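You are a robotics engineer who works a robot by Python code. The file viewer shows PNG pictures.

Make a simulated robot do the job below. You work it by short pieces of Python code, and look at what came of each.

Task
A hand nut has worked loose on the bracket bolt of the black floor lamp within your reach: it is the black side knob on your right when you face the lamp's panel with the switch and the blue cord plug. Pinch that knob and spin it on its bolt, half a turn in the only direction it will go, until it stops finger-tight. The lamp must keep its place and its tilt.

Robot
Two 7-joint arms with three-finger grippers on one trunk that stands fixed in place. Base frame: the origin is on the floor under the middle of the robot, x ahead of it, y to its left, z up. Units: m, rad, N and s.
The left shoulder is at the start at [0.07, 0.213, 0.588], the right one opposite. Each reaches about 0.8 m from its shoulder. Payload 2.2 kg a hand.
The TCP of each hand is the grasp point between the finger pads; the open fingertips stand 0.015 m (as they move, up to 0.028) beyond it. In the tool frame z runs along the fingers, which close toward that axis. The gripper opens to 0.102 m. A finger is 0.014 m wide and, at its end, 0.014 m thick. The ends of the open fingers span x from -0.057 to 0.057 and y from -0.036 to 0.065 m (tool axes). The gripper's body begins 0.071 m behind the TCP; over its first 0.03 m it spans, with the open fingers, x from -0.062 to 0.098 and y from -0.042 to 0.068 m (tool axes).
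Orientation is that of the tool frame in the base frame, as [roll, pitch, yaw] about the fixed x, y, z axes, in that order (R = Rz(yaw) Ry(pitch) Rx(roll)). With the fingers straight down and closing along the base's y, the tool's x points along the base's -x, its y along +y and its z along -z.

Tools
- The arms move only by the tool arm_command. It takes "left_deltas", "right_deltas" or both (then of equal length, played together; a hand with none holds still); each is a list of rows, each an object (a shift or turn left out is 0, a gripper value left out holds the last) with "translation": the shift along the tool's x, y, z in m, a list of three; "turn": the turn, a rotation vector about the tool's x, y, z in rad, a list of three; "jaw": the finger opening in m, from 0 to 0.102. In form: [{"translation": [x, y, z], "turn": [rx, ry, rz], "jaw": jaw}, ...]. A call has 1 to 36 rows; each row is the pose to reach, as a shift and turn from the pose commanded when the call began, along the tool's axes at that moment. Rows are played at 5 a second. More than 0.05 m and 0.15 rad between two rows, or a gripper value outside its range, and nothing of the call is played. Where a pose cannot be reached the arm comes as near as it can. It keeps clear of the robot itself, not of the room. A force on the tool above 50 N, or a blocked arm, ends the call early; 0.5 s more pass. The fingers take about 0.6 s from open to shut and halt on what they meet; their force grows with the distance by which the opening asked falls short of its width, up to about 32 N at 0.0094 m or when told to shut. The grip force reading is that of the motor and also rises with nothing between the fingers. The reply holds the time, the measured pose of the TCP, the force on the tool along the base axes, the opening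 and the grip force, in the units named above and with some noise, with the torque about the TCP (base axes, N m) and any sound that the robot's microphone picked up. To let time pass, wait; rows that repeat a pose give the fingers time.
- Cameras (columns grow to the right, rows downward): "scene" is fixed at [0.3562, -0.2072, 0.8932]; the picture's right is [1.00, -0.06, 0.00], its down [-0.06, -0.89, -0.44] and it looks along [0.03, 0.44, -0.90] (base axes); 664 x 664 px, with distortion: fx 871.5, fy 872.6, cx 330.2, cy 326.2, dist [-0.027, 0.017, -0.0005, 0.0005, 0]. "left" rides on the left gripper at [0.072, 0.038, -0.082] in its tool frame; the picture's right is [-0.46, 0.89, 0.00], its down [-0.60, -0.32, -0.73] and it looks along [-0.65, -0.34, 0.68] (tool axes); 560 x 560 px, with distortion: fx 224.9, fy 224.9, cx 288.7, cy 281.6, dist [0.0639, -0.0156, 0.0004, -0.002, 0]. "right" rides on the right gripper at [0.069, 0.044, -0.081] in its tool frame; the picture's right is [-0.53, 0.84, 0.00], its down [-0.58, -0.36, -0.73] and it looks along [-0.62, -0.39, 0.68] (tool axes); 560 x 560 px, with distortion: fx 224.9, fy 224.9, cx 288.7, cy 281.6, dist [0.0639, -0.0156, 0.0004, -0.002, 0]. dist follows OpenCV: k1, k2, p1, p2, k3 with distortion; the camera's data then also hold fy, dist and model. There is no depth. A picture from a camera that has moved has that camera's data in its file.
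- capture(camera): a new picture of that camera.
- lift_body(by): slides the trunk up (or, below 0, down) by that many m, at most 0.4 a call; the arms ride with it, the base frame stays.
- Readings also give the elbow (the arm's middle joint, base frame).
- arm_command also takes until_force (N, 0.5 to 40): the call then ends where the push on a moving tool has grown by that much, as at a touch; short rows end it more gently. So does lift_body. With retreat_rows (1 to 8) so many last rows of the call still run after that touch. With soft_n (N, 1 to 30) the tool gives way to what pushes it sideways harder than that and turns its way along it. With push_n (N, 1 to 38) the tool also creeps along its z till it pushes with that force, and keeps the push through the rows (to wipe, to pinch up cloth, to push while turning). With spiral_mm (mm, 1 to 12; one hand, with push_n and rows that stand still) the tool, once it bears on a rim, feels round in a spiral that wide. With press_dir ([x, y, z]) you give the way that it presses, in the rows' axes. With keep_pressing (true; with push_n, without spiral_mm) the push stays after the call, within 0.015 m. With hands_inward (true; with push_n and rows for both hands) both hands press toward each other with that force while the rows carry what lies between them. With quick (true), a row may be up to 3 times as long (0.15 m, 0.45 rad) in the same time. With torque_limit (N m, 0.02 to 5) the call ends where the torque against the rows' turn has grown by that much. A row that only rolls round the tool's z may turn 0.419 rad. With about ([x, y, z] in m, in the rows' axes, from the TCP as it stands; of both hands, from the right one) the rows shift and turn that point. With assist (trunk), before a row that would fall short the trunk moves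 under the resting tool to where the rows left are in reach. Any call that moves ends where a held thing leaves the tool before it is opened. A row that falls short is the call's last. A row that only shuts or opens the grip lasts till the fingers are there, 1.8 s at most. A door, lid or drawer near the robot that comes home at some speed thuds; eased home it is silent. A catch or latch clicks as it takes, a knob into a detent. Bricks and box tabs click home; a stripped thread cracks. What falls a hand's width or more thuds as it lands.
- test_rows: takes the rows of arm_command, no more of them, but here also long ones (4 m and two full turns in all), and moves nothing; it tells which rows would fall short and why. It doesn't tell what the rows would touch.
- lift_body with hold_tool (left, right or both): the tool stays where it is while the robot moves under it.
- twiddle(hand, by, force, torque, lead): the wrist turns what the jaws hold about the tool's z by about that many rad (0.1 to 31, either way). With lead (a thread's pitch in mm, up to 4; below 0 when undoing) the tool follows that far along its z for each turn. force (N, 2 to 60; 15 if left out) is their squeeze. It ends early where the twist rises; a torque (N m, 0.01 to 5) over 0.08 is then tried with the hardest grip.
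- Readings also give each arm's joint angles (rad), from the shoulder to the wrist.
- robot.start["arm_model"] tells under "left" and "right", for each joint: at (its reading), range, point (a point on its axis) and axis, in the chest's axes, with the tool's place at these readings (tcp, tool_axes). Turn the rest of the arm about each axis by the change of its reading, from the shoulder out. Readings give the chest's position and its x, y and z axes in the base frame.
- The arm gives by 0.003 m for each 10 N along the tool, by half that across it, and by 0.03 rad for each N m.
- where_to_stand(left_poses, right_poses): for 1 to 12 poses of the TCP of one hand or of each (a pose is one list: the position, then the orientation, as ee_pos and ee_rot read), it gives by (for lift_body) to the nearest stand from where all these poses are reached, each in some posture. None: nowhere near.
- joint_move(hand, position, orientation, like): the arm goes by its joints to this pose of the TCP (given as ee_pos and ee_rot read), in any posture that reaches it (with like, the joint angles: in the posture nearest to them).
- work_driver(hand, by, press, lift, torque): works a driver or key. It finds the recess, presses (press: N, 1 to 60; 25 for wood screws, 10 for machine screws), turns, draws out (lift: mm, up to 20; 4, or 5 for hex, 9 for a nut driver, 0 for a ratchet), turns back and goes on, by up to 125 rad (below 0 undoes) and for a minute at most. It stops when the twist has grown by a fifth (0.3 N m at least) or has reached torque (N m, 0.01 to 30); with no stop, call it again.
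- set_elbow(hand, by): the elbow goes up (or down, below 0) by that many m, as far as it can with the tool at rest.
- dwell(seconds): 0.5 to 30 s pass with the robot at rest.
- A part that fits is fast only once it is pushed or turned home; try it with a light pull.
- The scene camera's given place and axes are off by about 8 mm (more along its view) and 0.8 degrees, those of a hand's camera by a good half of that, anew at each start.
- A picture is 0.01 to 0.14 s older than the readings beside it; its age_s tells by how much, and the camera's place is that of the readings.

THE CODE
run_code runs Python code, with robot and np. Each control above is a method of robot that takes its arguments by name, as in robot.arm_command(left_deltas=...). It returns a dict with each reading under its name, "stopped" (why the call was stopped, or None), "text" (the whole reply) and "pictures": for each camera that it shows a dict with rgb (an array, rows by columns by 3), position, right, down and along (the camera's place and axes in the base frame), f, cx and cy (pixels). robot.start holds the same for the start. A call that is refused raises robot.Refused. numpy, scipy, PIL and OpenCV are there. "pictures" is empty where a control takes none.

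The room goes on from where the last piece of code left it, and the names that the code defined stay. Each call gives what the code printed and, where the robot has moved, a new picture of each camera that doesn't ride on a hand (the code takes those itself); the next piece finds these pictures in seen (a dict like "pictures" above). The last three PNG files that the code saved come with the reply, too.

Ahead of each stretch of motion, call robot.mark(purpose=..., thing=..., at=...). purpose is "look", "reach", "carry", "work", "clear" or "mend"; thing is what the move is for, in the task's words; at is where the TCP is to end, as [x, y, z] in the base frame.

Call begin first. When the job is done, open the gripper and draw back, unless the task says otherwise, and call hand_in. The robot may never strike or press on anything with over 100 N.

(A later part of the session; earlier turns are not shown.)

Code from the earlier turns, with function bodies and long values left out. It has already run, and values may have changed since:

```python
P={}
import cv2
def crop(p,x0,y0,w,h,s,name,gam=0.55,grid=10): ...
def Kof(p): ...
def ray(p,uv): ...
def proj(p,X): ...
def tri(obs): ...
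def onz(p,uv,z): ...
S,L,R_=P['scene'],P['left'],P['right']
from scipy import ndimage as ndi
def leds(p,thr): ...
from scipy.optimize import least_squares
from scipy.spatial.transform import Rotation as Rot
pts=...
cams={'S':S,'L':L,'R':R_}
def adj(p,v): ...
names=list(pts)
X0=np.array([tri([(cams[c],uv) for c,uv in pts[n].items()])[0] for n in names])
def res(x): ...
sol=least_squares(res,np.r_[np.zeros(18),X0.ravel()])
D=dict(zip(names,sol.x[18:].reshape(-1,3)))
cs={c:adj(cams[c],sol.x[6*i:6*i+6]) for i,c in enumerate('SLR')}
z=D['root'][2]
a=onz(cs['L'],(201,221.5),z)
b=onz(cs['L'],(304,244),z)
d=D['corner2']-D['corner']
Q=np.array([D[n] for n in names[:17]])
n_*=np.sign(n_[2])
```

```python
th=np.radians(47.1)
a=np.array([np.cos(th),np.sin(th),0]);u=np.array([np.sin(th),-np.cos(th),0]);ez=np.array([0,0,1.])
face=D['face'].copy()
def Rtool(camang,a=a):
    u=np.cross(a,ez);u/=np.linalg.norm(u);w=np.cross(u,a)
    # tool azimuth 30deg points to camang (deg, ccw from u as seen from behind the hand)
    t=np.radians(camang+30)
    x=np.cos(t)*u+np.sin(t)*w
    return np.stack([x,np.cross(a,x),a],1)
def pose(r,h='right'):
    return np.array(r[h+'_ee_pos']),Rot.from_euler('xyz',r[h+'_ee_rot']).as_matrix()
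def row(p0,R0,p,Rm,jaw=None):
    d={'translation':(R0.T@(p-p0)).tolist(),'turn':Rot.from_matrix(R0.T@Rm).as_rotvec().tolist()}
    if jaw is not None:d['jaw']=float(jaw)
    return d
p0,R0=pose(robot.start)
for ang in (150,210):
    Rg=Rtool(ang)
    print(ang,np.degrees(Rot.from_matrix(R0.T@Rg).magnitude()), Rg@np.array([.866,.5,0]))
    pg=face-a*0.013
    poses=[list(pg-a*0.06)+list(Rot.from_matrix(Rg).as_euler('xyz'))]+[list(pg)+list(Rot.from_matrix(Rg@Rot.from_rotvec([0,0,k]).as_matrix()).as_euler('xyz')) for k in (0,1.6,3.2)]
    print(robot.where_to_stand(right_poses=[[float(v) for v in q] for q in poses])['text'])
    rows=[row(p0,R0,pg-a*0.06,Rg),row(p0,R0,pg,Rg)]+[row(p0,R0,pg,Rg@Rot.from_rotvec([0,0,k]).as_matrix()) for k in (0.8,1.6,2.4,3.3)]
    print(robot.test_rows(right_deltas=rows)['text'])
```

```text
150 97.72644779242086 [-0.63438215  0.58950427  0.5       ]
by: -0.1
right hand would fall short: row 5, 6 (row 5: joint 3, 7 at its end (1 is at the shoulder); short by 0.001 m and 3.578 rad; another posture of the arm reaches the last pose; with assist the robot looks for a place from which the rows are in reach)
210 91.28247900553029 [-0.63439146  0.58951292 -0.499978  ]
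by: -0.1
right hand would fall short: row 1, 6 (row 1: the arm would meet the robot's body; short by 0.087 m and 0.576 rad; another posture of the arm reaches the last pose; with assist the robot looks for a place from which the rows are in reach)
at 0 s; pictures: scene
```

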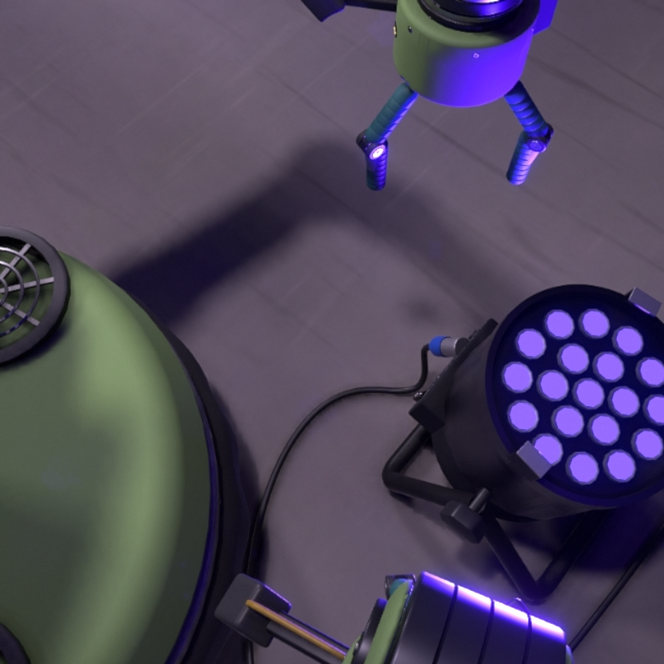

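```python
M=robot.start['arm_model']['right']
rng=np.array(M['range'])
def fk(q,chest=np.array([0.0007,0.0001,0.5871]),allp=False):
    T=np.eye(4);ps=[]
    for i in range(7):
        ax=np.array(M['axis'][i]);ax/=np.linalg.norm(ax);pt=np.array(M['point'][i])
        ps.append(T[:3,:3]@pt+T[:3,3]+chest)
        Ri=Rot.from_rotvec(ax*(q[i]-M['at'][i])).as_matrix();Ti=np.eye(4);Ti[:3,:3]=Ri;Ti[:3,3]=pt-Ri@pt
        T=T@Ti
    p=T[:3,:3]@np.array(M['tcp'])+T[:3,3]+chest;Rm=T[:3,:3]@np.array(M['tool_axes']).T
    return (p,Rm,np.array(ps)) if allp else (p,Rm)
def ik(p,Rm,q0,dz=0,w=0.002):
    ch=np.array([0.0007,0.0001,0.5871+dz])
    def f(q):
        pp,RR=fk(q,ch);return np.r_[(pp-p)*5,Rot.from_matrix(RR.T@Rm).as_rotvec(),w*(q-q0)]
    s=least_squares(f,np.clip(q0,rng[:,0]+1e-3,rng[:,1]-1e-3),bounds=(rng[:,0],rng[:,1]))
    return s.x,np.linalg.norm(s.fun[:6]),fk(s.x,ch,True)[2]
q0=np.array(robot.start['right_joint angles'])
np.set_printoptions(suppress=True,precision=3,linewidth=150)
for dz in (0,-0.1):
  for ang in (90,150,210,270):
    Rg=Rtool(ang);q=q0.copy()
    rv=Rot.from_matrix(R0.T@Rg).as_rotvec()
    for s in np.linspace(0.1,1,10):
        q,e,ps=ik(p0+(pg-a*0.06-p0)*s,R0@Rot.from_rotvec(rv*s).as_matrix(),q,dz*s)
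    print(dz,ang,'pre',q,round(e,4),ps[3],ps[5])
    q,e,ps=ik(pg,Rg,q,dz);print('     grasp',q,round(e,4),ps[3],ps[5])
```

```text
0 90 pre [-0.159  0.108 -0.05   1.277  2.082 -0.898  0.448] 0.0 [ 0.051 -0.244  0.286] [ 0.289 -0.243  0.138]
     grasp [-0.024  0.026 -0.096  1.147  2.044 -0.841  0.424] 0.0 [ 0.092 -0.218  0.285] [ 0.33  -0.199  0.138]
0 150 pre [-0.157  0.135 -0.089  1.277  2.131 -0.873 -0.618] 0.0 [ 0.052 -0.251  0.287] [ 0.289 -0.243  0.138]
     grasp [-0.021  0.05  -0.135  1.147  2.094 -0.818 -0.64 ] 0.0 [ 0.093 -0.224  0.285] [ 0.33  -0.199  0.138]
0 210 pre [ 0.092  0.57  -0.912  1.278  0.227  0.658  0.76 ] 0.0 [ 0.113 -0.357  0.324] [ 0.289 -0.243  0.138]
     grasp [ 0.214  0.433 -0.95   1.147  0.208  0.612  0.779] 0.0 [ 0.147 -0.319  0.314] [ 0.329 -0.199  0.138]
0 270 pre [-0.12   0.302 -0.343  1.278 -0.654  0.736  0.257] 0.0 [ 0.063 -0.294  0.295] [ 0.289 -0.243  0.138]
     grasp [ 0.019  0.199 -0.394  1.147 -0.688  0.691  0.25 ] 0.0 [ 0.103 -0.262  0.29 ] [ 0.329 -0.199  0.138]
-0.1 90 pre [-0.279  0.221 -0.102  1.768  1.885 -0.687  0.879] 0.0 [ 0.017 -0.276  0.196] [ 0.289 -0.243  0.138]
     grasp [-0.132  0.15  -0.198  1.657  1.794 -0.618  0.92 ] 0.0 [ 0.059 -0.253  0.187] [ 0.33  -0.199  0.138]
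-0.1 150 pre [-0.271  0.28  -0.157  1.768  1.961 -0.627 -0.204] 0.0 [ 0.02  -0.292  0.199] [ 0.289 -0.243  0.138]
     grasp [-0.118  0.208 -0.26   1.657  1.875 -0.555 -0.158] 0.0 [ 0.063 -0.268  0.189] [ 0.33  -0.199  0.138]
-0.1 210 pre [-0.005  0.748 -0.774  1.768  0.282  0.343  0.763] 0.0 [ 0.09  -0.404  0.252] [ 0.289 -0.243  0.138]
     grasp [ 0.149  0.61  -0.847  1.657  0.264  0.267  0.777] 0.0 [ 0.128 -0.368  0.233] [ 0.329 -0.199  0.138]
-0.1 270 pre [-0.192  0.525 -0.42   1.768 -0.678  0.404  0.508] 0.0 [ 0.045 -0.354  0.22 ] [ 0.289 -0.243  0.138]
     grasp [-0.015  0.439 -0.544  1.657 -0.722  0.326  0.544] 0.0 [ 0.091 -0.328  0.207] [ 0.329 -0.199  0.138]
at 0 s; pictures: none, as the robot has not moved
```

```python
def ik_sw(p,Rm,q0,dz,sw):
    ch=np.array([0.0007,0.0001,0.5871+dz])
    def f(q):
        pp,RR,ps=fk(q,ch,True)
        sh=ps[1];wr=ps[5];n=(wr-sh)/np.linalg.norm(wr-sh);e=ps[3]-sh;e-=n*(e@n);e/=np.linalg.norm(e)
        d0=-ez-n*(-ez@n);d0/=np.linalg.norm(d0);d1=np.cross(n,d0)
        if d1[1]>0:d1=-d1
        return np.r_[(pp-p)*5,Rot.from_matrix(RR.T@Rm).as_rotvec(),e-(np.cos(sw)*d0+np.sin(sw)*d1)]
    s=least_squares(f,q0)
    return s.x,np.linalg.norm(s.fun),fk(s.x,ch,True)[2]
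for dz in (0,-0.1):
    q=np.array([0.214,0.433,-0.95,1.147,0.208,0.612,1.8])
    for sw in (20,40,60,80,100,120,140):
        q,e,ps=ik_sw(pg,Rtool(150),q,dz,np.radians(sw))
        print(dz,sw,q,round(e,3),'elbow',ps[3])
print(rng)
for z in (0.44,0.455,0.47):
    for uv in ((215,612),(242,573),(268,647),(290,603)):
        X=onz(cs['S'],uv,z);t=R0.T@(X-p0);print(z,uv,t,np.hypot(t[0],t[1]).round(3))
for uv in ((245,500),(238,440),(200,370),(235,600)): print(uv,[np.hypot(*onz(cs['S'],uv,z)[:2]).round(3) for z in (0.03,0.1,0.2)])
```

```text
0 20 [ 0.012  0.179 -0.357  1.146 -0.742  0.706  2.371] 0.0 elbow [ 0.101 -0.257  0.289]
0 40 [ 0.105  0.337 -0.679  1.147 -0.229  0.614  2.089] 0.0 elbow [ 0.123 -0.296  0.3  ]
0 60 [ 0.253  0.456 -1.036  1.147  0.337  0.625  1.751] 0.0 elbow [ 0.155 -0.324  0.318]
0 80 [ 0.447  0.517 -1.425  1.147  0.83   0.733  1.49 ] 0.0 elbow [ 0.194 -0.337  0.34 ]
0 100 [ 0.655  0.507 -1.826  1.147  1.215  0.901  1.351] 0.0 elbow [ 0.234 -0.335  0.363]
0 120 [ 0.838  0.429 -2.207  1.147  1.53   1.092  1.305] 0.0 elbow [ 0.27  -0.317  0.385]
0 140 [ 0.972  0.297 -2.553  1.147  1.811  1.287  1.326] 0.0 elbow [ 0.299 -0.286  0.402]
-0.1 20 [-0.105  0.251 -0.308  1.656 -1.198  0.51   2.951] 0.0 elbow [ 0.067 -0.28   0.192]
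-0.1 40 [ 0.01   0.474 -0.596  1.656 -0.573  0.299  2.522] 0.0 elbow [ 0.097 -0.336  0.212]
-0.1 60 [ 0.214  0.651 -0.953  1.657  0.555  0.296  1.585] 0.0 elbow [ 0.141 -0.377  0.242]
-0.1 80 [ 0.512  0.748 -1.393  1.657  1.191  0.504  1.145] 0.0 elbow [ 0.193 -0.398  0.28 ]
-0.1 100 [ 0.847  0.733 -1.867  1.657  1.499  0.764  1.045] 0.0 elbow [ 0.247 -0.395  0.32 ]
-0.1 120 [ 1.123  0.613 -2.288  1.657  1.718  1.029  1.057] 0.0 elbow [ 0.296 -0.369  0.358]
-0.1 140 [ 1.303  0.421 -2.624  1.657  1.917  1.287  1.128] 0.0 elbow [ 0.335 -0.323  0.389]
[[-1.152  2.967]
 [-0.401  2.566]
 [-2.566  2.566]
 [ 0.035  2.513]
 [-2.862  2.862]
 [-2.007  2.007]
 [-3.002  3.002]]
0.44 (215, 612) [ 0.099  0.05  -0.081] 0.11
0.44 (242, 573) [ 0.085  0.068 -0.081] 0.109
0.44 (268, 647) [ 0.073  0.031 -0.081] 0.079
0.44 (290, 603) [ 0.061  0.052 -0.081] 0.08
0.455 (215, 612) [ 0.097  0.047 -0.096] 0.108
0.455 (242, 573) [ 0.084  0.065 -0.096] 0.106
0.455 (268, 647) [ 0.072  0.03  -0.096] 0.078
0.455 (290, 603) [ 0.061  0.049 -0.096] 0.078
0.47 (215, 612) [ 0.095  0.045 -0.111] 0.105
0.47 (242, 573) [ 0.082  0.062 -0.111] 0.103
0.47 (268, 647) [ 0.071  0.028 -0.111] 0.076
0.47 (290, 603) [ 0.06   0.047 -0.111] 0.076
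(245, 500) [np.float64(0.292), np.float64(0.296), np.float64(0.304)]
(238, 440) [np.float64(0.3), np.float64(0.299), np.float64(0.301)]
(200, 370) [np.float64(0.301), np.float64(0.292), np.float64(0.285)]
(235, 600) [np.float64(0.286), np.float64(0.295), np.float64(0.308)]
at 0 s; pictures: none, as the robot has not moved
```

```python
Rg=Rtool(270)
pre=face-a*0.075+ez*0.006
def smooth(s): return s*s*(3-2*s)
def path(pa,Ra,pb,Rb,n,bulge=np.zeros(3),lead=1.0):
    rv=Rot.from_matrix(Ra.T@Rb).as_rotvec();out=[]
    for i in range(1,n+1):
        s=i/n;e=0.5*s+0.5*smooth(s)
        sr=min(1,s*lead);er=0.5*sr+0.5*smooth(sr)
        out.append((pa+(pb-pa)*e+bulge*4*e*(1-e),Ra@Rot.from_rotvec(rv*er).as_matrix()))
    return out
print(np.degrees(Rot.from_matrix(R0.T@Rg).magnitude()))
pth=path(p0,R0,pre,Rg,20,bulge=np.array([0.02,-0.02,0.0]))
camc=np.array([[0.097,0.047,-0.096],[0.084,0.065,-0.096],[0.09,0.055,-0.115]])
for p,Rm in pth[1::2]:
    c=p+camc@Rm.T;w=p-Rm[:,2]*0.2135
    print(p,'cam r',np.hypot(c[:,0],c[:,1]).min().round(3),'z',c[:,2].min().round(3),'wrist',w)
rows=[row(p0,R0,p,Rm) for p,Rm in pth]+[row(p0,R0,pg,Rg)]+[row(p0,R0,pg,Rg@Rot.from_rotvec([0,0,k]).as_matrix()) for k in (0.8,1.6,2.4,3.0,3.2,3.4,3.6)]
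print(robot.test_rows(right_deltas=rows)['text'])
rows=[row(p0,R0,p,Rm) for p,Rm in pth]+[row(p0,R0,pg,Rg)]+[row(p0,R0,pg,Rg@Rot.from_rotvec([0,0,-k]).as_matrix()) for k in (0.8,1.6,2.0,2.4,2.8,3.0,3.2,3.4)]
print(robot.test_rows(right_deltas=rows)['text'])
qg,e,ps=ik_sw(pre,Rg,np.array([0.447,0.517,-1.425,1.147,0.83,0.733,-0.6]),0,np.radians(85));print(qg,e,ps[3])
for s in np.linspace(0,1,11):
    p,Rm,ps=fk(q0+(qg-q0)*s,allp=True);c=p+camc@Rm.T
    print(round(s,1),p,Rm[:,2],'cam r',np.hypot(c[:,0],c[:,1]).min().round(3),c[:,2].min().round(3),'along',((p-face)@a).round(3))
```

```text
112.83974390791761
[ 0.411 -0.185  0.345] cam r 0.335 z 0.431 wrist [ 0.389 -0.189  0.558]
[ 0.419 -0.181  0.326] cam r 0.331 z 0.396 wrist [ 0.367 -0.194  0.533]
[ 0.427 -0.176  0.304] cam r 0.329 z 0.351 wrist [ 0.342 -0.201  0.498]
[ 0.434 -0.168  0.278] cam r 0.33 z 0.298 wrist [ 0.317 -0.211  0.451]
[ 0.439 -0.157  0.252] cam r 0.336 z 0.241 wrist [ 0.296 -0.222  0.396]
[ 0.441 -0.144  0.225] cam r 0.346 z 0.186 wrist [ 0.282 -0.232  0.336]
[ 0.441 -0.129  0.199] cam r 0.357 z 0.135 wrist [ 0.275 -0.24   0.276]
[ 0.439 -0.113  0.177] cam r 0.369 z 0.092 wrist [ 0.276 -0.244  0.221]
[ 0.436 -0.099  0.158] cam r 0.379 z 0.059 wrist [ 0.281 -0.245  0.176]
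[ 0.433 -0.088  0.144] cam r 0.386 z 0.037 wrist [ 0.287 -0.244  0.144]
right hand would fall short: row 22, 23, 24, 25, 26, 27, 28 (row 22: joint 7 at its end (1 is at the shoulder); short by 0.001 m and 0.122 rad; another posture of the arm reaches the last pose; with assist the robot looks for a place from which the rows are in reach)
right hand would fall short: row 24 (row 24: the arm would meet the robot's body; short by 0.0 m and 5.637 rad; another posture of the arm reaches the last pose; with assist the robot looks for a place from which the rows are in reach)
[ 0.293  0.675 -1.294  1.317  0.711  0.734 -0.58 ] 2.24250787633914e-11 [ 0.151 -0.38   0.347]
0.0 [ 0.406 -0.187  0.359] [ 0.001 -0.002 -1.   ] cam r 0.339 0.455 along -0.166
0.1 [ 0.431 -0.149  0.322] [ 0.049  0.182 -0.982] cam r 0.349 0.418 along -0.121
0.2 [ 0.456 -0.117  0.288] [ 0.125  0.335 -0.934] cam r 0.361 0.374 along -0.081
0.3 [ 0.479 -0.094  0.258] [ 0.22   0.455 -0.863] cam r 0.372 0.325 along -0.048
0.4 [ 0.499 -0.079  0.23 ] [ 0.327  0.543 -0.774] cam r 0.381 0.272 along -0.024
0.5 [ 0.512 -0.071  0.205] [ 0.432  0.603 -0.67 ] cam r 0.388 0.219 along -0.009
0.6 [ 0.517 -0.069  0.183] [ 0.528  0.644 -0.554] cam r 0.394 0.168 along -0.004
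0.7 [ 0.512 -0.071  0.166] [ 0.605  0.672 -0.427] cam r 0.397 0.122 along -0.008
0.8 [ 0.496 -0.075  0.154] [ 0.659  0.694 -0.291] cam r 0.397 0.083 along -0.022
0.9 [ 0.47  -0.08   0.146] [ 0.684  0.714 -0.148] cam r 0.394 0.055 along -0.044
1.0 [ 0.433 -0.088  0.144] [ 0.681  0.733 -0.   ] cam r 0.386 0.037 along -0.075
at 0 s; pictures: scene
```

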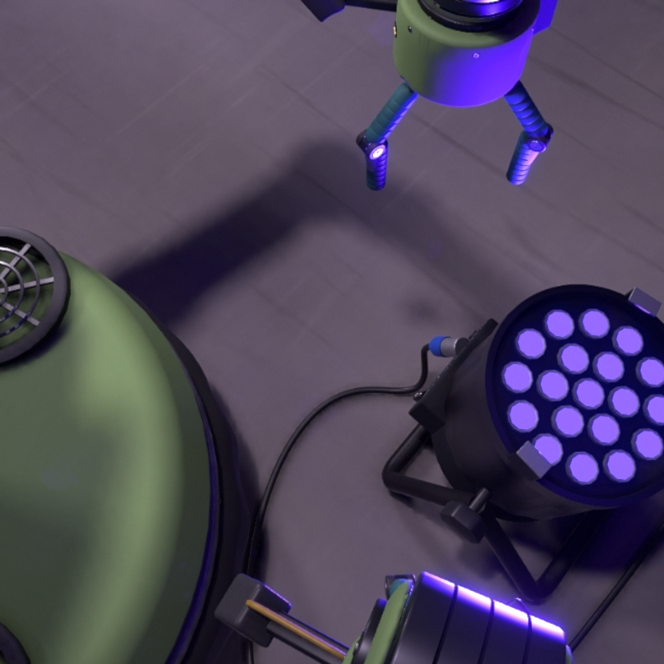

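```python
lampc=D['root']+a*0.092   # pivot centre of the can
tips=np.array([[0,0.06,0.015],[0.052,-0.03,0.015],[-0.052,-0.03,0.015],[0,0.075,-0.025],[0.065,-0.037,-0.025],[-0.065,-0.037,-0.025]])
def show(qa,qb,n=11):
    for s in np.linspace(0,1,n):
        p,Rm,ps=fk(qa+(qb-qa)*s,allp=True);c=p+camc@Rm.T;t=p+tips@Rm.T
        print('  ',round(s,1),p,Rm[:,2],'cam r',np.hypot(c[:,0],c[:,1]).min().round(3),'z',c[:,2].min().round(3),'tips along',((t-face)@a).max().round(3),'tips r',np.hypot(t[:,0],t[:,1]).min().round(3))
for name,ang,qi,back,up in (('flip90',90,[0.45,0.6,-1.4,1.3,-2.2,-0.8,-0.6],0.075,0.0),('flip150',150,[0.45,0.6,-1.4,1.3,-2.2,-0.8,-1.6],0.075,0.0),('non270',270,[0.45,0.6,-1.4,1.3,0.8,0.8,-0.6],0.14,0.02)):
    for sw in (100,):
        qg,e,ps=ik_sw(face-a*back+ez*up,Rtool(ang),np.array(qi),0,np.radians(sw));print(name,sw,qg,round(e,4),ps[3]);show(q0,qg)
```

```text
flip90 100 [ 0.483  0.674 -1.629  1.28  -2.137 -0.873 -0.712] 0.0 [ 0.187 -0.379  0.362]
   0.0 [ 0.406 -0.187  0.359] [ 0.001 -0.002 -1.   ] cam r 0.339 z 0.455 tips along -0.111 tips r 0.408
   0.1 [ 0.461 -0.208  0.321] [ 0.191 -0.117 -0.975] cam r 0.378 z 0.391 tips along -0.092 tips r 0.464
   0.2 [ 0.509 -0.24   0.294] [ 0.374 -0.275 -0.886] cam r 0.417 z 0.33 tips along -0.088 tips r 0.52
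   0.3 [ 0.547 -0.272  0.281] [ 0.543 -0.426 -0.724] cam r 0.457 z 0.281 tips along -0.096 tips r 0.561
   0.4 [ 0.575 -0.294  0.28 ] [ 0.693 -0.518 -0.5  ] cam r 0.498 z 0.251 tips along -0.079 tips r 0.595
   0.5 [ 0.593 -0.296  0.285] [ 0.824 -0.51  -0.248] cam r 0.534 z 0.242 tips along -0.059 tips r 0.62
   0.6 [ 0.598 -0.275  0.288] [ 0.925 -0.381 -0.014] cam r 0.557 z 0.253 tips along -0.04 tips r 0.633
   0.7 [ 0.587 -0.233  0.28 ] [ 0.978 -0.142  0.151] cam r 0.557 z 0.272 tips along -0.018 tips r 0.597
   0.8 [ 0.557 -0.179  0.252] [0.963 0.164 0.212] cam r 0.53 z 0.284 tips along -0.011 tips r 0.545
   0.9 [ 0.505 -0.126  0.203] [0.864 0.478 0.156] cam r 0.474 z 0.277 tips along -0.023 tips r 0.467
   1.0 [ 0.433 -0.088  0.138] [0.681 0.733 0.   ] cam r 0.393 z 0.243 tips along -0.06 tips r 0.374
flip150 100 [ 0.483  0.674 -1.629  1.28  -2.138 -0.873 -1.759] 0.0 [ 0.187 -0.379  0.362]
   0.0 [ 0.406 -0.187  0.359] [ 0.001 -0.002 -1.   ] cam r 0.339 z 0.455 tips along -0.111 tips r 0.408
   0.1 [ 0.461 -0.209  0.321] [ 0.191 -0.117 -0.975] cam r 0.378 z 0.391 tips along -0.098 tips r 0.466
   0.2 [ 0.509 -0.24   0.294] [ 0.374 -0.275 -0.886] cam r 0.419 z 0.332 tips along -0.096 tips r 0.508
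   0.3 [ 0.547 -0.272  0.281] [ 0.543 -0.426 -0.724] cam r 0.466 z 0.292 tips along -0.078 tips r 0.548
   0.4 [ 0.575 -0.294  0.28 ] [ 0.694 -0.518 -0.5  ] cam r 0.514 z 0.278 tips along -0.062 tips r 0.587
   0.5 [ 0.593 -0.296  0.285] [ 0.824 -0.51  -0.248] cam r 0.548 z 0.291 tips along -0.05 tips r 0.62
   0.6 [ 0.598 -0.275  0.289] [ 0.925 -0.38  -0.014] cam r 0.557 z 0.319 tips along -0.043 tips r 0.633
   0.7 [ 0.587 -0.233  0.28 ] [ 0.978 -0.142  0.151] cam r 0.532 z 0.34 tips along -0.034 tips r 0.591
   0.8 [ 0.557 -0.179  0.252] [0.963 0.164 0.212] cam r 0.476 z 0.33 tips along -0.021 tips r 0.529
   0.9 [ 0.505 -0.126  0.203] [0.864 0.478 0.156] cam r 0.397 z 0.277 tips along -0.021 tips r 0.453
   1.0 [ 0.433 -0.088  0.138] [ 0.681  0.733 -0.   ] cam r 0.309 z 0.185 tips along -0.06 tips r 0.373
non270 100 [ 0.166  0.847 -1.238  1.47   0.686  0.787 -0.587] 0.0 [ 0.116 -0.421  0.372]
   0.0 [ 0.406 -0.187  0.359] [ 0.001 -0.002 -1.   ] cam r 0.339 z 0.455 tips along -0.111 tips r 0.408
   0.1 [ 0.428 -0.153  0.32 ] [ 0.053  0.179 -0.982] cam r 0.348 z 0.416 tips along -0.082 tips r 0.417
   0.2 [ 0.45  -0.127  0.286] [ 0.132  0.33  -0.935] cam r 0.358 z 0.371 tips along -0.054 tips r 0.431
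   0.3 [ 0.47  -0.109  0.255] [ 0.231  0.448 -0.864] cam r 0.367 z 0.321 tips along -0.03 tips r 0.443
   0.4 [ 0.486 -0.099  0.227] [ 0.338  0.535 -0.774] cam r 0.373 z 0.268 tips along -0.008 tips r 0.446
   0.5 [ 0.494 -0.096  0.203] [ 0.444  0.595 -0.67 ] cam r 0.378 z 0.216 tips along 0.001 tips r 0.444
   0.6 [ 0.494 -0.098  0.184] [ 0.538  0.636 -0.554] cam r 0.381 z 0.166 tips along -0.002 tips r 0.435
   0.7 [ 0.484 -0.105  0.169] [ 0.612  0.666 -0.426] cam r 0.382 z 0.123 tips along -0.017 tips r 0.42
   0.8 [ 0.463 -0.113  0.159] [ 0.662  0.691 -0.29 ] cam r 0.381 z 0.088 tips along -0.043 tips r 0.399
   0.9 [ 0.431 -0.123  0.156] [ 0.685  0.713 -0.147] cam r 0.377 z 0.064 tips along -0.079 tips r 0.372
   1.0 [ 0.388 -0.136  0.158] [ 0.681  0.733 -0.   ] cam r 0.369 z 0.051 tips along -0.125 tips r 0.342
at 0 s; pictures: none, as the robot has not moved
```

```python
Rmin=Rot.from_rotvec(u*np.pi/2).as_matrix()@R0
cd=Rmin@np.array([.866,.5,0]);ang0=np.degrees(np.arctan2(cd[2],cd@u))%360;print(ang0,Rmin[:,2])
def path2(pb,ang,n,bulge,sw_lead=1.0,roll_lead=1.0):
    out=[]
    for i in range(1,n+1):
        s=i/n;f=lambda s:0.6*s+0.4*smooth(s)
        e=f(s);es=f(min(1,s*sw_lead));er=f(min(1,s*roll_lead))
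        Rm=Rot.from_rotvec(u*np.pi/2*es).as_matrix()@R0@Rot.from_rotvec([0,0,-np.radians(ang-ang0)*er]).as_matrix()
        out.append((p0+(pb-p0)*e+bulge*4*e*(1-e),Rm))
    return out
def trial(ang,n,bulge,**k):
    pth=path2(face-a*0.075,ang,n,np.array(bulge),**k);Rg=pth[-1][1]
    ks=(0.8,1.6,2.4,3.0,3.3,3.6)
    rows=[row(p0,R0,p,Rm) for p,Rm in pth]+[row(p0,R0,pg,Rg)]+[row(p0,R0,pg,Rg@Rot.from_rotvec([0,0,k]).as_matrix()) for k in ks]
    try: print(ang,n,bulge,k,robot.test_rows(right_deltas=rows)['text'])
    except robot.Refused as e: print(ang,'refused',e)
trial(150,12,[0.02,-0.02,0])
trial(210,12,[0.02,-0.02,0])
trial(270,12,[0.02,-0.02,0])
trial(270,12,[0.05,0.0,0],roll_lead=1.5)
trial(330,12,[0.02,-0.02,0])
trial(450,12,[0.02,-0.02,0])
trial(510,12,[0.02,-0.02,0])
```

```text
192.9332331257208 [ 0.681  0.732 -0.   ]
150 12 [0.02, -0.02, 0] {} right hand would fall short: row 16, 17, 18, 19 (row 16: joint 3, 7 at its end (1 is at the shoulder); short by 0.001 m and 3.578 rad; another posture of the arm reaches the last pose; with assist the robot looks for a place from which the rows are in reach)
210 12 [0.02, -0.02, 0] {} right hand would fall short: row 17, 18, 19 (row 17: joint 7 at its end (1 is at the shoulder); short by 0.0 m and 0.279 rad; another posture of the arm reaches the last pose; with assist the robot looks for a place from which the rows are in reach)
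270 12 [0.02, -0.02, 0] {} every row is in reach
270 12 [0.05, 0.0, 0] {'roll_lead': 1.5} every row is in reach
330 12 [0.02, -0.02, 0] {} every row is in reach
450 12 [0.02, -0.02, 0] {} right hand would fall short: row 12, 13, 14, 15, 16, 17, 18, 19 (row 12: the arm would meet the robot's body; short by 0.016 m and 0.314 rad; another posture of the arm reaches the last pose; with assist the robot looks for a place from which the rows are in reach)
510 12 [0.02, -0.02, 0] {} right hand would fall short: row 7, 10, 12, 13, 14, 15, 16, 17, 18, 19 (row 7: the arm would meet the robot's body; short by 0.0 m and 0.087 rad; another posture of the arm reaches the last pose; with assist the robot looks for a place from which the rows are in reach)
at 0 s; pictures: scene
```

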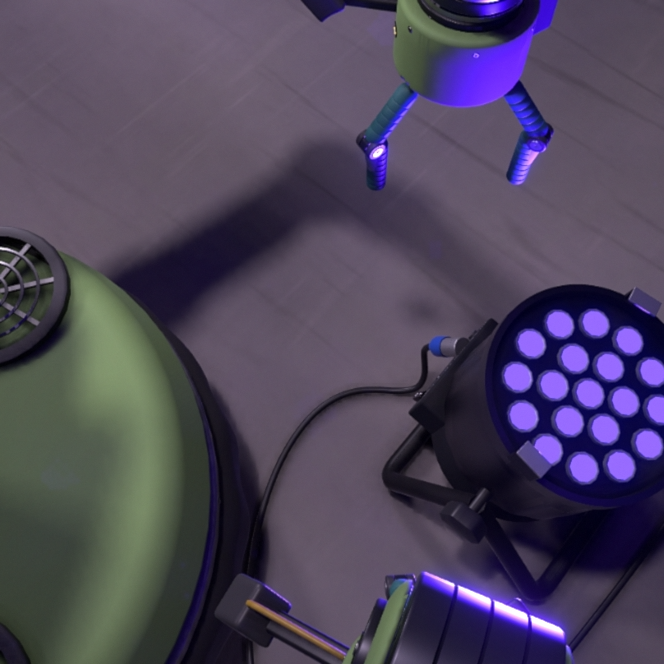

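```python
def chk(pth,pa,Ra):
    mx=[0,0]
    for p,Rm in pth:
        mx[0]=max(mx[0],np.linalg.norm(p-pa));mx[1]=max(mx[1],Rot.from_matrix(Ra.T@Rm).magnitude());pa,Ra=p,Rm
    return np.round(mx,3)
pre=face-a*0.075+ez*0.003
for bul,rl in (([0.02,-0.02,0],1.0),([0.03,-0.01,0],1.0),([0.02,-0.02,0],1.2),([0.04,-0.01,0.0],1.2),([0.01,-0.02,0],1.0)):
    pth=path2(pre,270,19,np.array(bul),roll_lead=rl);Rg=pth[-1][1]
    rows=[row(p0,R0,p,Rm) for p,Rm in pth]+[row(p0,R0,pg,Rg)]+[row(p0,R0,pg,Rg@Rot.from_rotvec([0,0,k]).as_matrix()) for k in (0.8,1.6,2.4,3.0,3.3,3.6)]
    cr=min(np.hypot(*(p+camc@Rm.T)[:,:2].T).min() for p,Rm in pth)
    ta=max(((p+tips@Rm.T-face)@a).max() for p,Rm in pth)
    print(bul,rl,chk(pth,p0,R0),round(cr,3),round(ta,3),robot.test_rows(right_deltas=rows)['text'])
```

```text
[0.02, -0.02, 0] 1.0 [0.015 0.131] 0.339 -0.06 every row is in reach
[0.03, -0.01, 0] 1.0 [0.015 0.131] 0.34 -0.052 every row is in reach
[0.02, -0.02, 0] 1.2 [0.015 0.142] 0.339 -0.06 every row is in reach
[0.04, -0.01, 0.0] 1.2 [0.015 0.142] 0.341 -0.046 every row is in reach
[0.01, -0.02, 0] 1.0 [0.015 0.131] 0.338 -0.06 every row is in reach
at 0 s; pictures: scene
```

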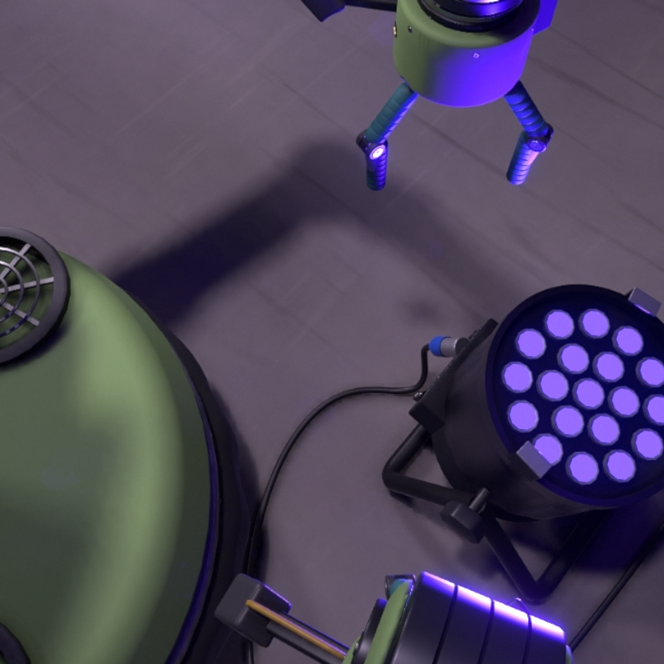

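```python
pth=path2(pre,270,18,np.array([0.02,-0.02,0]),roll_lead=1.1);Rg=pth[-1][1]
print(chk(pth,p0,R0))
rows=[row(p0,R0,p,Rm,jaw=0.1-0.04*min(1,(i+1)/14)) for i,(p,Rm) in enumerate(pth)]
robot.mark(purpose='reach',thing='black side knob of the floor lamp',at=[float(v) for v in pre])
r=robot.arm_command(right_deltas=rows)
print(r['text'])
cmd_p,cmd_R=pre.copy(),Rg.copy()
c1=robot.capture(camera='right');R1=c1['pictures']['right'];r1=c1
crop(R1,0,0,560,560,2,'a.png',gam=0.6,grid=40)
print(proj(R1,face))
```

```text
[0.016 0.144]
t: 4.2
left_ee_pos: [0.465, 0.1894, 0.3906]
left_ee_rot: [3.141, -0.001, -3.141]
left_force: [0.2, 0.2, -1.0]
left_ft_torque: [-0.01, -0.06, 0.01]
left_width: 0.1
left_grasp_force: 0.0
left_joint angles: [1.108, 0.684, -0.89, 1.848, 1.304, -2.011, 0.981]
left_elbow: [0.2988, 0.3861, 0.4946]
right_ee_pos: [0.4318, -0.0887, 0.1413]
right_ee_rot: [-1.562, 1.045, -0.741]
right_force: [-1.0, 0.0, -0.4]
right_ft_torque: [-0.02, 0.01, -0.01]
right_width: 0.0582
right_grasp_force: 0.0
right_joint angles: [0.096, 0.585, -0.927, 1.292, 0.253, 0.66, -0.304]
right_elbow: [0.1145, -0.3625, 0.3277]
right joints allow a turn about the tool's z of: [1.047, -1.571]
trunk travel left (down, up): [-0.125, 0.815]
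chest position: [0.0007, 0.0001, 0.5866]
chest axes: [[1.0, 0.0, 0.0], [0.0, 1.0, 0.0], [0.0, 0.0, 1.0]]
[[287.219 199.693]]
at 4 s; pictures: scene, a.png
```

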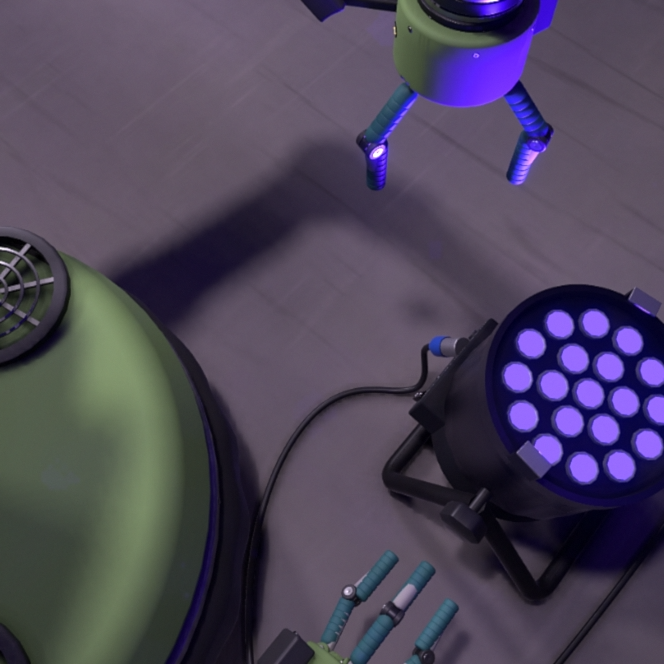

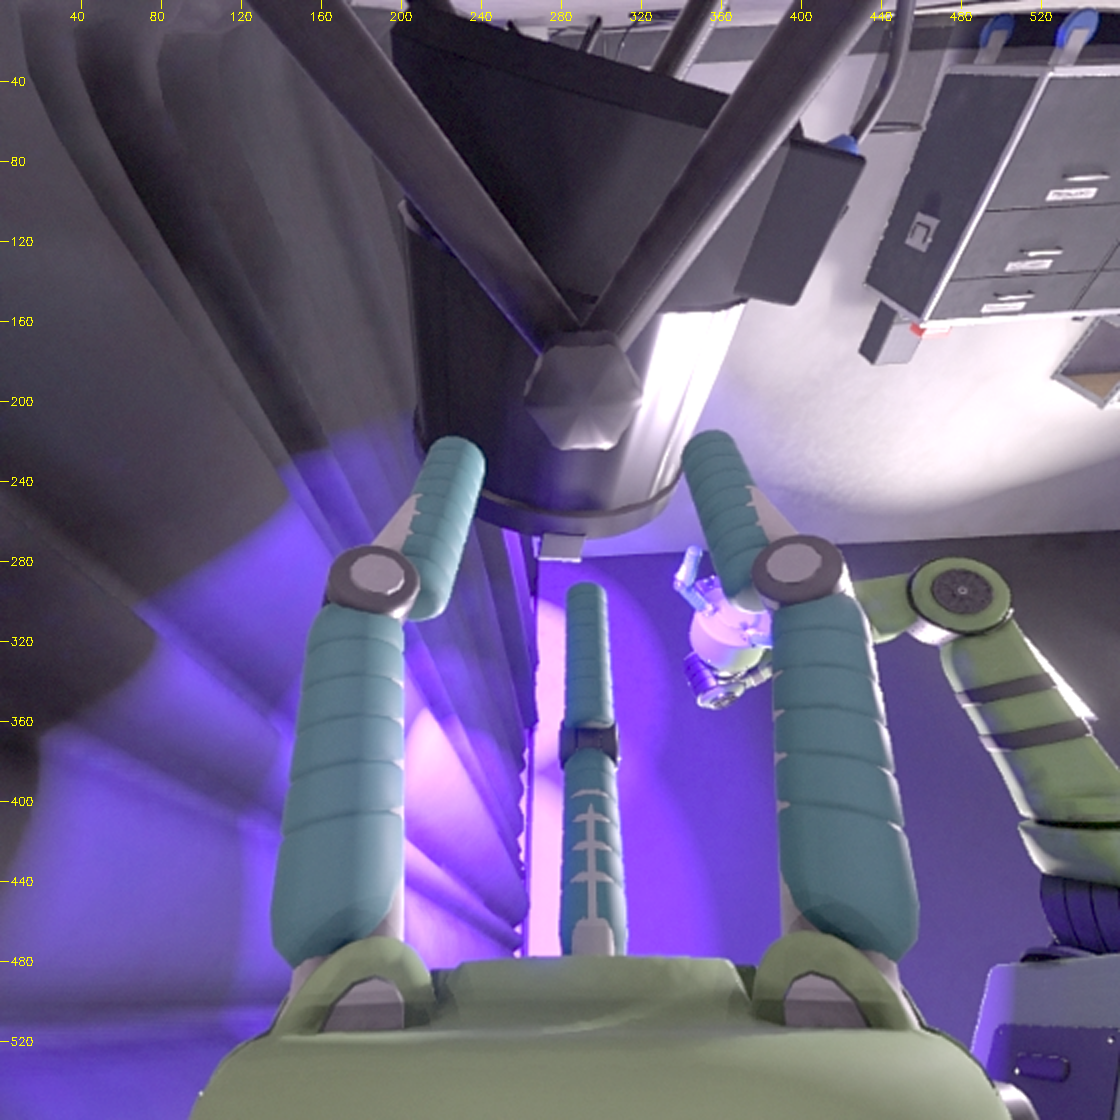

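```python
S1=robot.capture(camera='scene')['pictures']['scene']
crop(R1,245,145,90,90,12,'a.png',gam=0.55,grid=10)
crop(S1,330,480,180,184,6,'b.png',gam=0.7,grid=10)
crop(R1,190,200,210,130,5,'c.png',gam=0.7,grid=10)
print(r1['text'])
```

```text
taken
at 4 s; pictures: a.png, b.png, c.png
```

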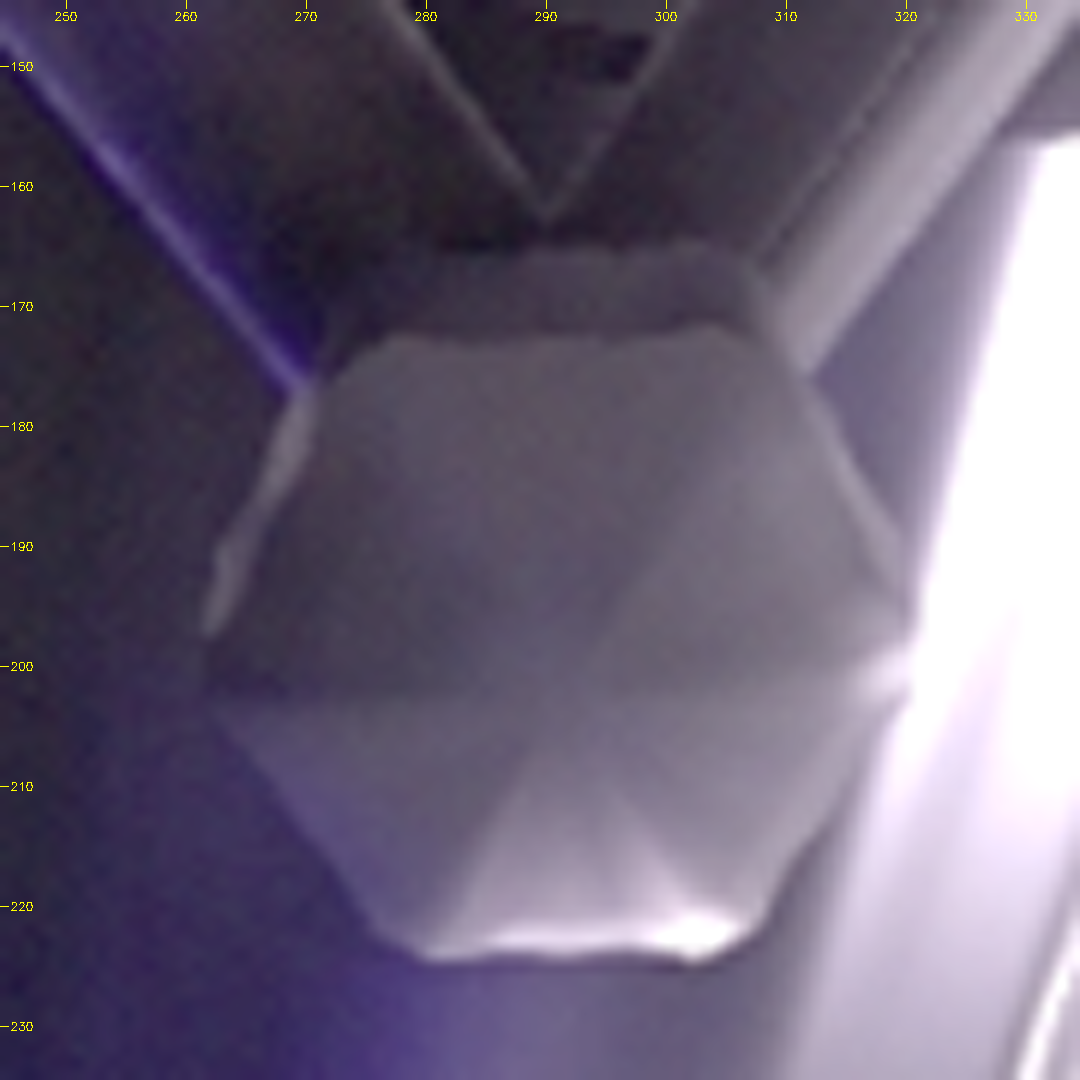

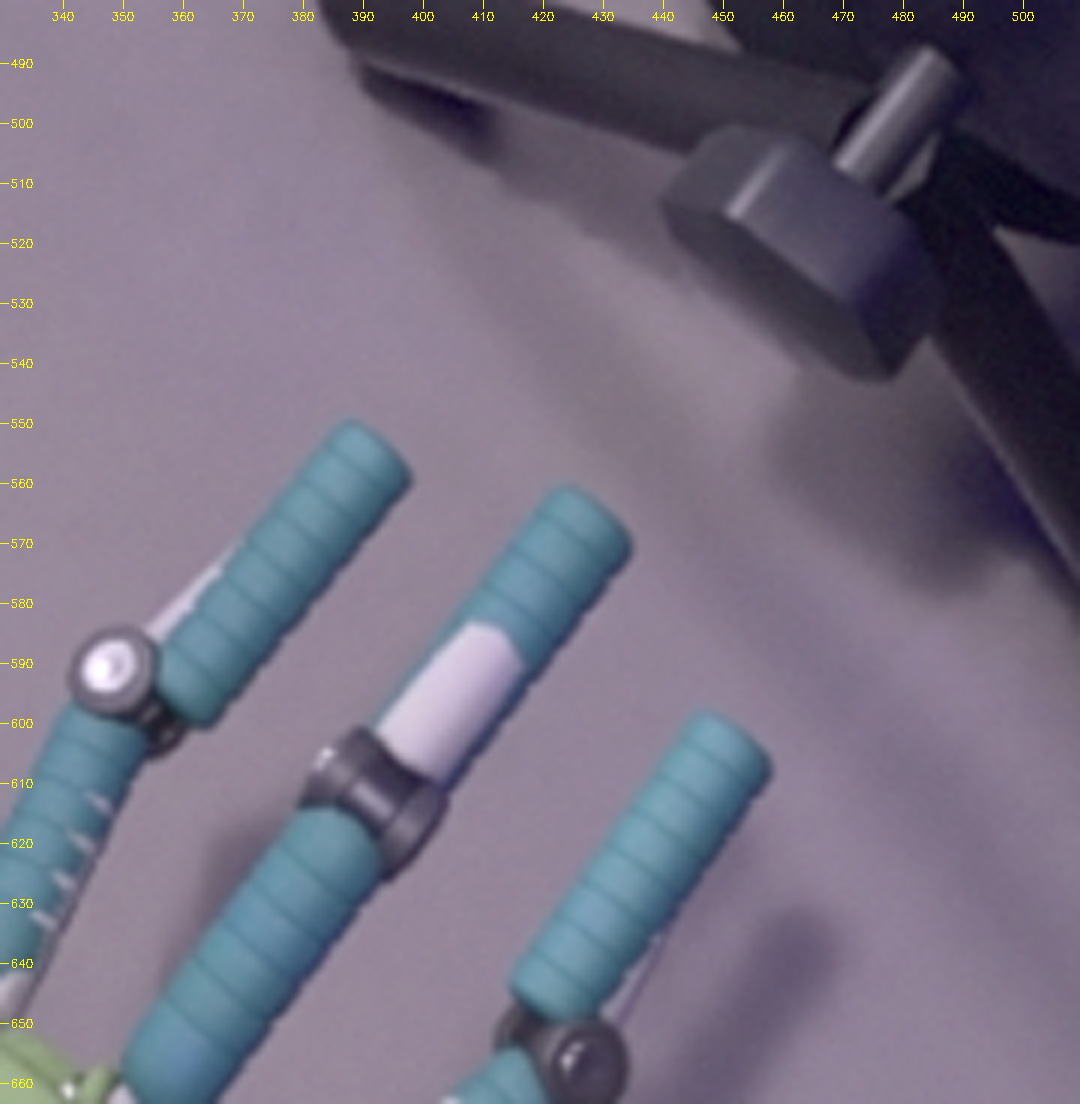

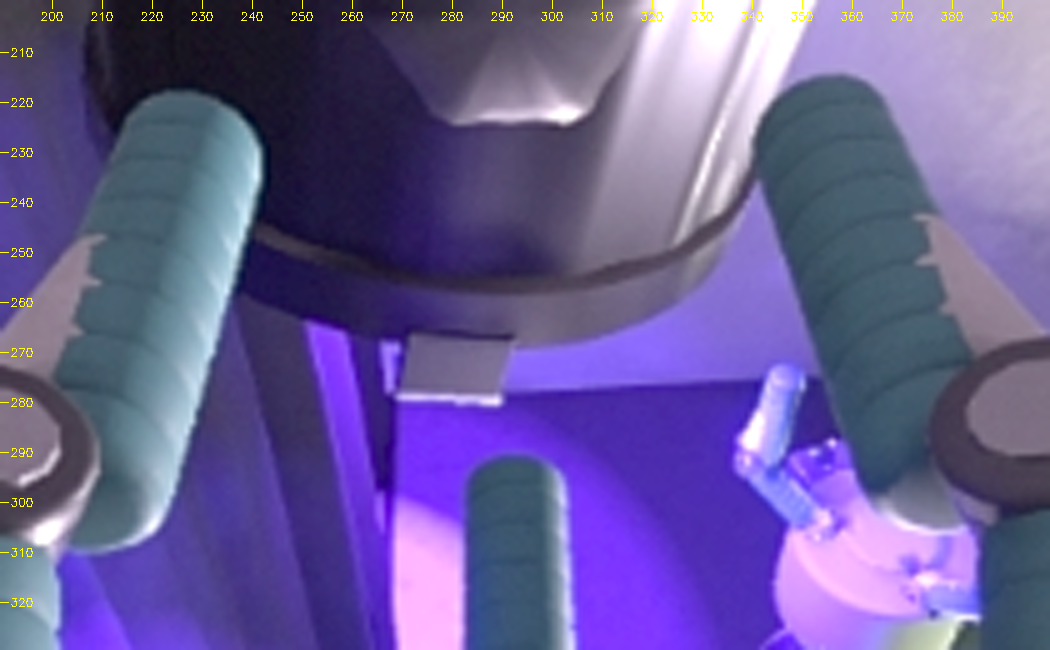

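```python
p1,Rt1=pose(r1)
print(p1,r1['right_ee_rot'],r1['right_width'])
def adjh(p,Rt,v):
    return adj(p,np.r_[Rt@v[:3],Rt@v[3:]])
hexobs={'S':{180:(440,513),120:(452,515.5),60:(471,530),0:(478,542.5)},
 'R':{180:(462,100),120:(463.5,117),60:(449.5,141),0:(433,146),300:(433.5,129),240:(446,109)},
 'R1':{0:(261.5,200.5),180:(320.5,199),60:(278,223.8),120:(305.5,223.5),240:(305.5,172),300:(275.5,173.2)}}
names2=[n for n in names if n not in('face','A','B','C','D')]
def fing(k,rad,e): return np.array([rad*np.cos(np.radians(k)),rad*np.sin(np.radians(k)),e])
for k in (90,210,330): print(k,proj(S1,p1+Rt1@fing(k,0.036,0.024)),proj(R1,p1+Rt1@fing(k,0.036,0.02)))
def unpack(x):
    cs={'S':adj(S,x[0:6]),'L':adj(L,x[6:12]),'R':adjh(R_,R0,x[12:18]),'R1':adjh(R1,Rt1,x[12:18])}
    return cs,x[18:21],x[21],x[22],x[23],x[24],x[25],x[26],dict(zip(names2,x[27:].reshape(-1,3)))
def hexv(c,hd,rad,ph,k):
    uu=np.array([np.sin(hd),-np.cos(hd),0]);t=np.radians(k)+ph
    return c+rad*(np.cos(t)*uu+np.sin(t)*ez)
tipS={90:(393.5,554),210:(430,564.8),330:(453.5,602)}
tipR={90:(354.5,228),210:(293,299),330:(228,231)}
def res2(x):
    cs,c,hd,rad,ph,fr,fe,fc,Dd=unpack(x);r=[]
    for n in names2:
        sg=2.5 if n.startswith('corner') else (0.4 if n[0] in'cio' else 1.0)
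        for cc,uv in pts[n].items(): r+=list((proj(cs[cc],Dd[n])[0]-uv)/sg)
    for cc in hexobs:
        for k,uv in hexobs[cc].items(): r+=list((proj(cs[cc],hexv(c,hd,rad,ph,k))[0]-uv)/0.9)
    for k in tipS:
        r+=list((proj(cs['S'],p1+Rt1@fing(k,fr,fe))[0]-tipS[k])/0.8)
        r+=list((proj(cs['R1'],p1+Rt1@fing(k,fr,fe-fc))[0]-tipR[k])/1.0)
    for Xf,uv in (((0.415,0.1604,0.3826),(376,181.5)),((0.515,0.1604,0.3826),(516,175.5))):
        r+=list((proj(cs['S'],np.array(Xf))[0]-uv)/3.5)
    r+=list(x[0:3]/0.006)+list(x[3:6]/0.009)+list(x[6:9]/0.003)+list(x[9:12]/0.006)+list(x[12:15]/0.003)+list(x[15:18]/0.006)
    r+=[(fr-0.036)/0.001,(fe-0.024)/0.003,(fc-0.003)/0.0015]
    aa=np.array([np.cos(hd),np.sin(hd),0]);d=Dd['root']-c;r+=list((d-aa*(d@aa))/0.001)
    r+=list((proj(cs['L'],Dd['root']-aa*0.003)[0]-(201,221.5))/np.array([5,0.8]))
    r.append((proj(cs['L'],Dd['root']+aa*0.183)[0][1]-244)/0.8)
    Q=np.array([Dd[n] for n in names2[:17]]);n_=np.linalg.svd(Q-Q.mean(0))[2][2];n_*=np.sign(n_[2])
    r.append((Dd['c']-c)@np.cross(aa,n_)/0.001)
    r.append((Dd['corner'][2]-0.014)/0.005);r.append((Dd['corner2'][2]-0.014)/0.005)
    return np.array(r)
x0=np.r_[sol.x[:12],np.zeros(6),face,th,0.0215,0,0.036,0.024,0.003,np.array([D[n] for n in names2]).ravel()]
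sol2=least_squares(res2,x0,x_scale=0.01)
cs2,c2,hd2,rad2,ph2,fr2,fe2,fc2,D2=unpack(sol2.x)
np.set_printoptions(precision=4)
print(sol2.cost,sol2.x[:18].reshape(3,6))
print('face',c2,'heading',np.degrees(hd2),'rad',rad2,'phase',np.degrees(ph2),'finger r,e,c',fr2,fe2,fc2)
cov=np.linalg.inv(sol2.jac.T@sol2.jac);print('sd',np.sqrt(np.diag(cov))[18:27])
a2=np.array([np.cos(hd2),np.sin(hd2),0]);u2=np.cross(a2,ez)
print('rel tcp (a,u,z)',(c2-p1)@a2,(c2-p1)@u2,(c2-p1)[2],'tool z',Rt1[:,2],'root',(D2['root']-c2)@a2,'corners',(D2['corner']-c2)@a2,(D2['corner2']-c2)@a2)
for t in (0.012,0.014,0.016,0.018):
    print(t,proj(cs2['S'],hexv(c2,hd2,rad2,ph2,120)+a2*t),proj(cs2['R'],hexv(c2,hd2,rad2,ph2,120)+a2*t),proj(cs2['R1'],c2-ez*rad2*0.88+a2*t))
```

```text
Traceback (most recent call last):
  File "code15", line 2, in <module>
    p1,Rt1=pose(r1)
           ~~~~^^^^
  File "code6", line 12, in pose
    return np.array(r[h+'_ee_pos']),Rot.from_euler('xyz',r[h+'_ee_rot']).as_matrix()
                    ~^^^^^^^^^^^^^
KeyError: 'right_ee_pos'
at 4 s; pictures: none, as the robot has not moved
```

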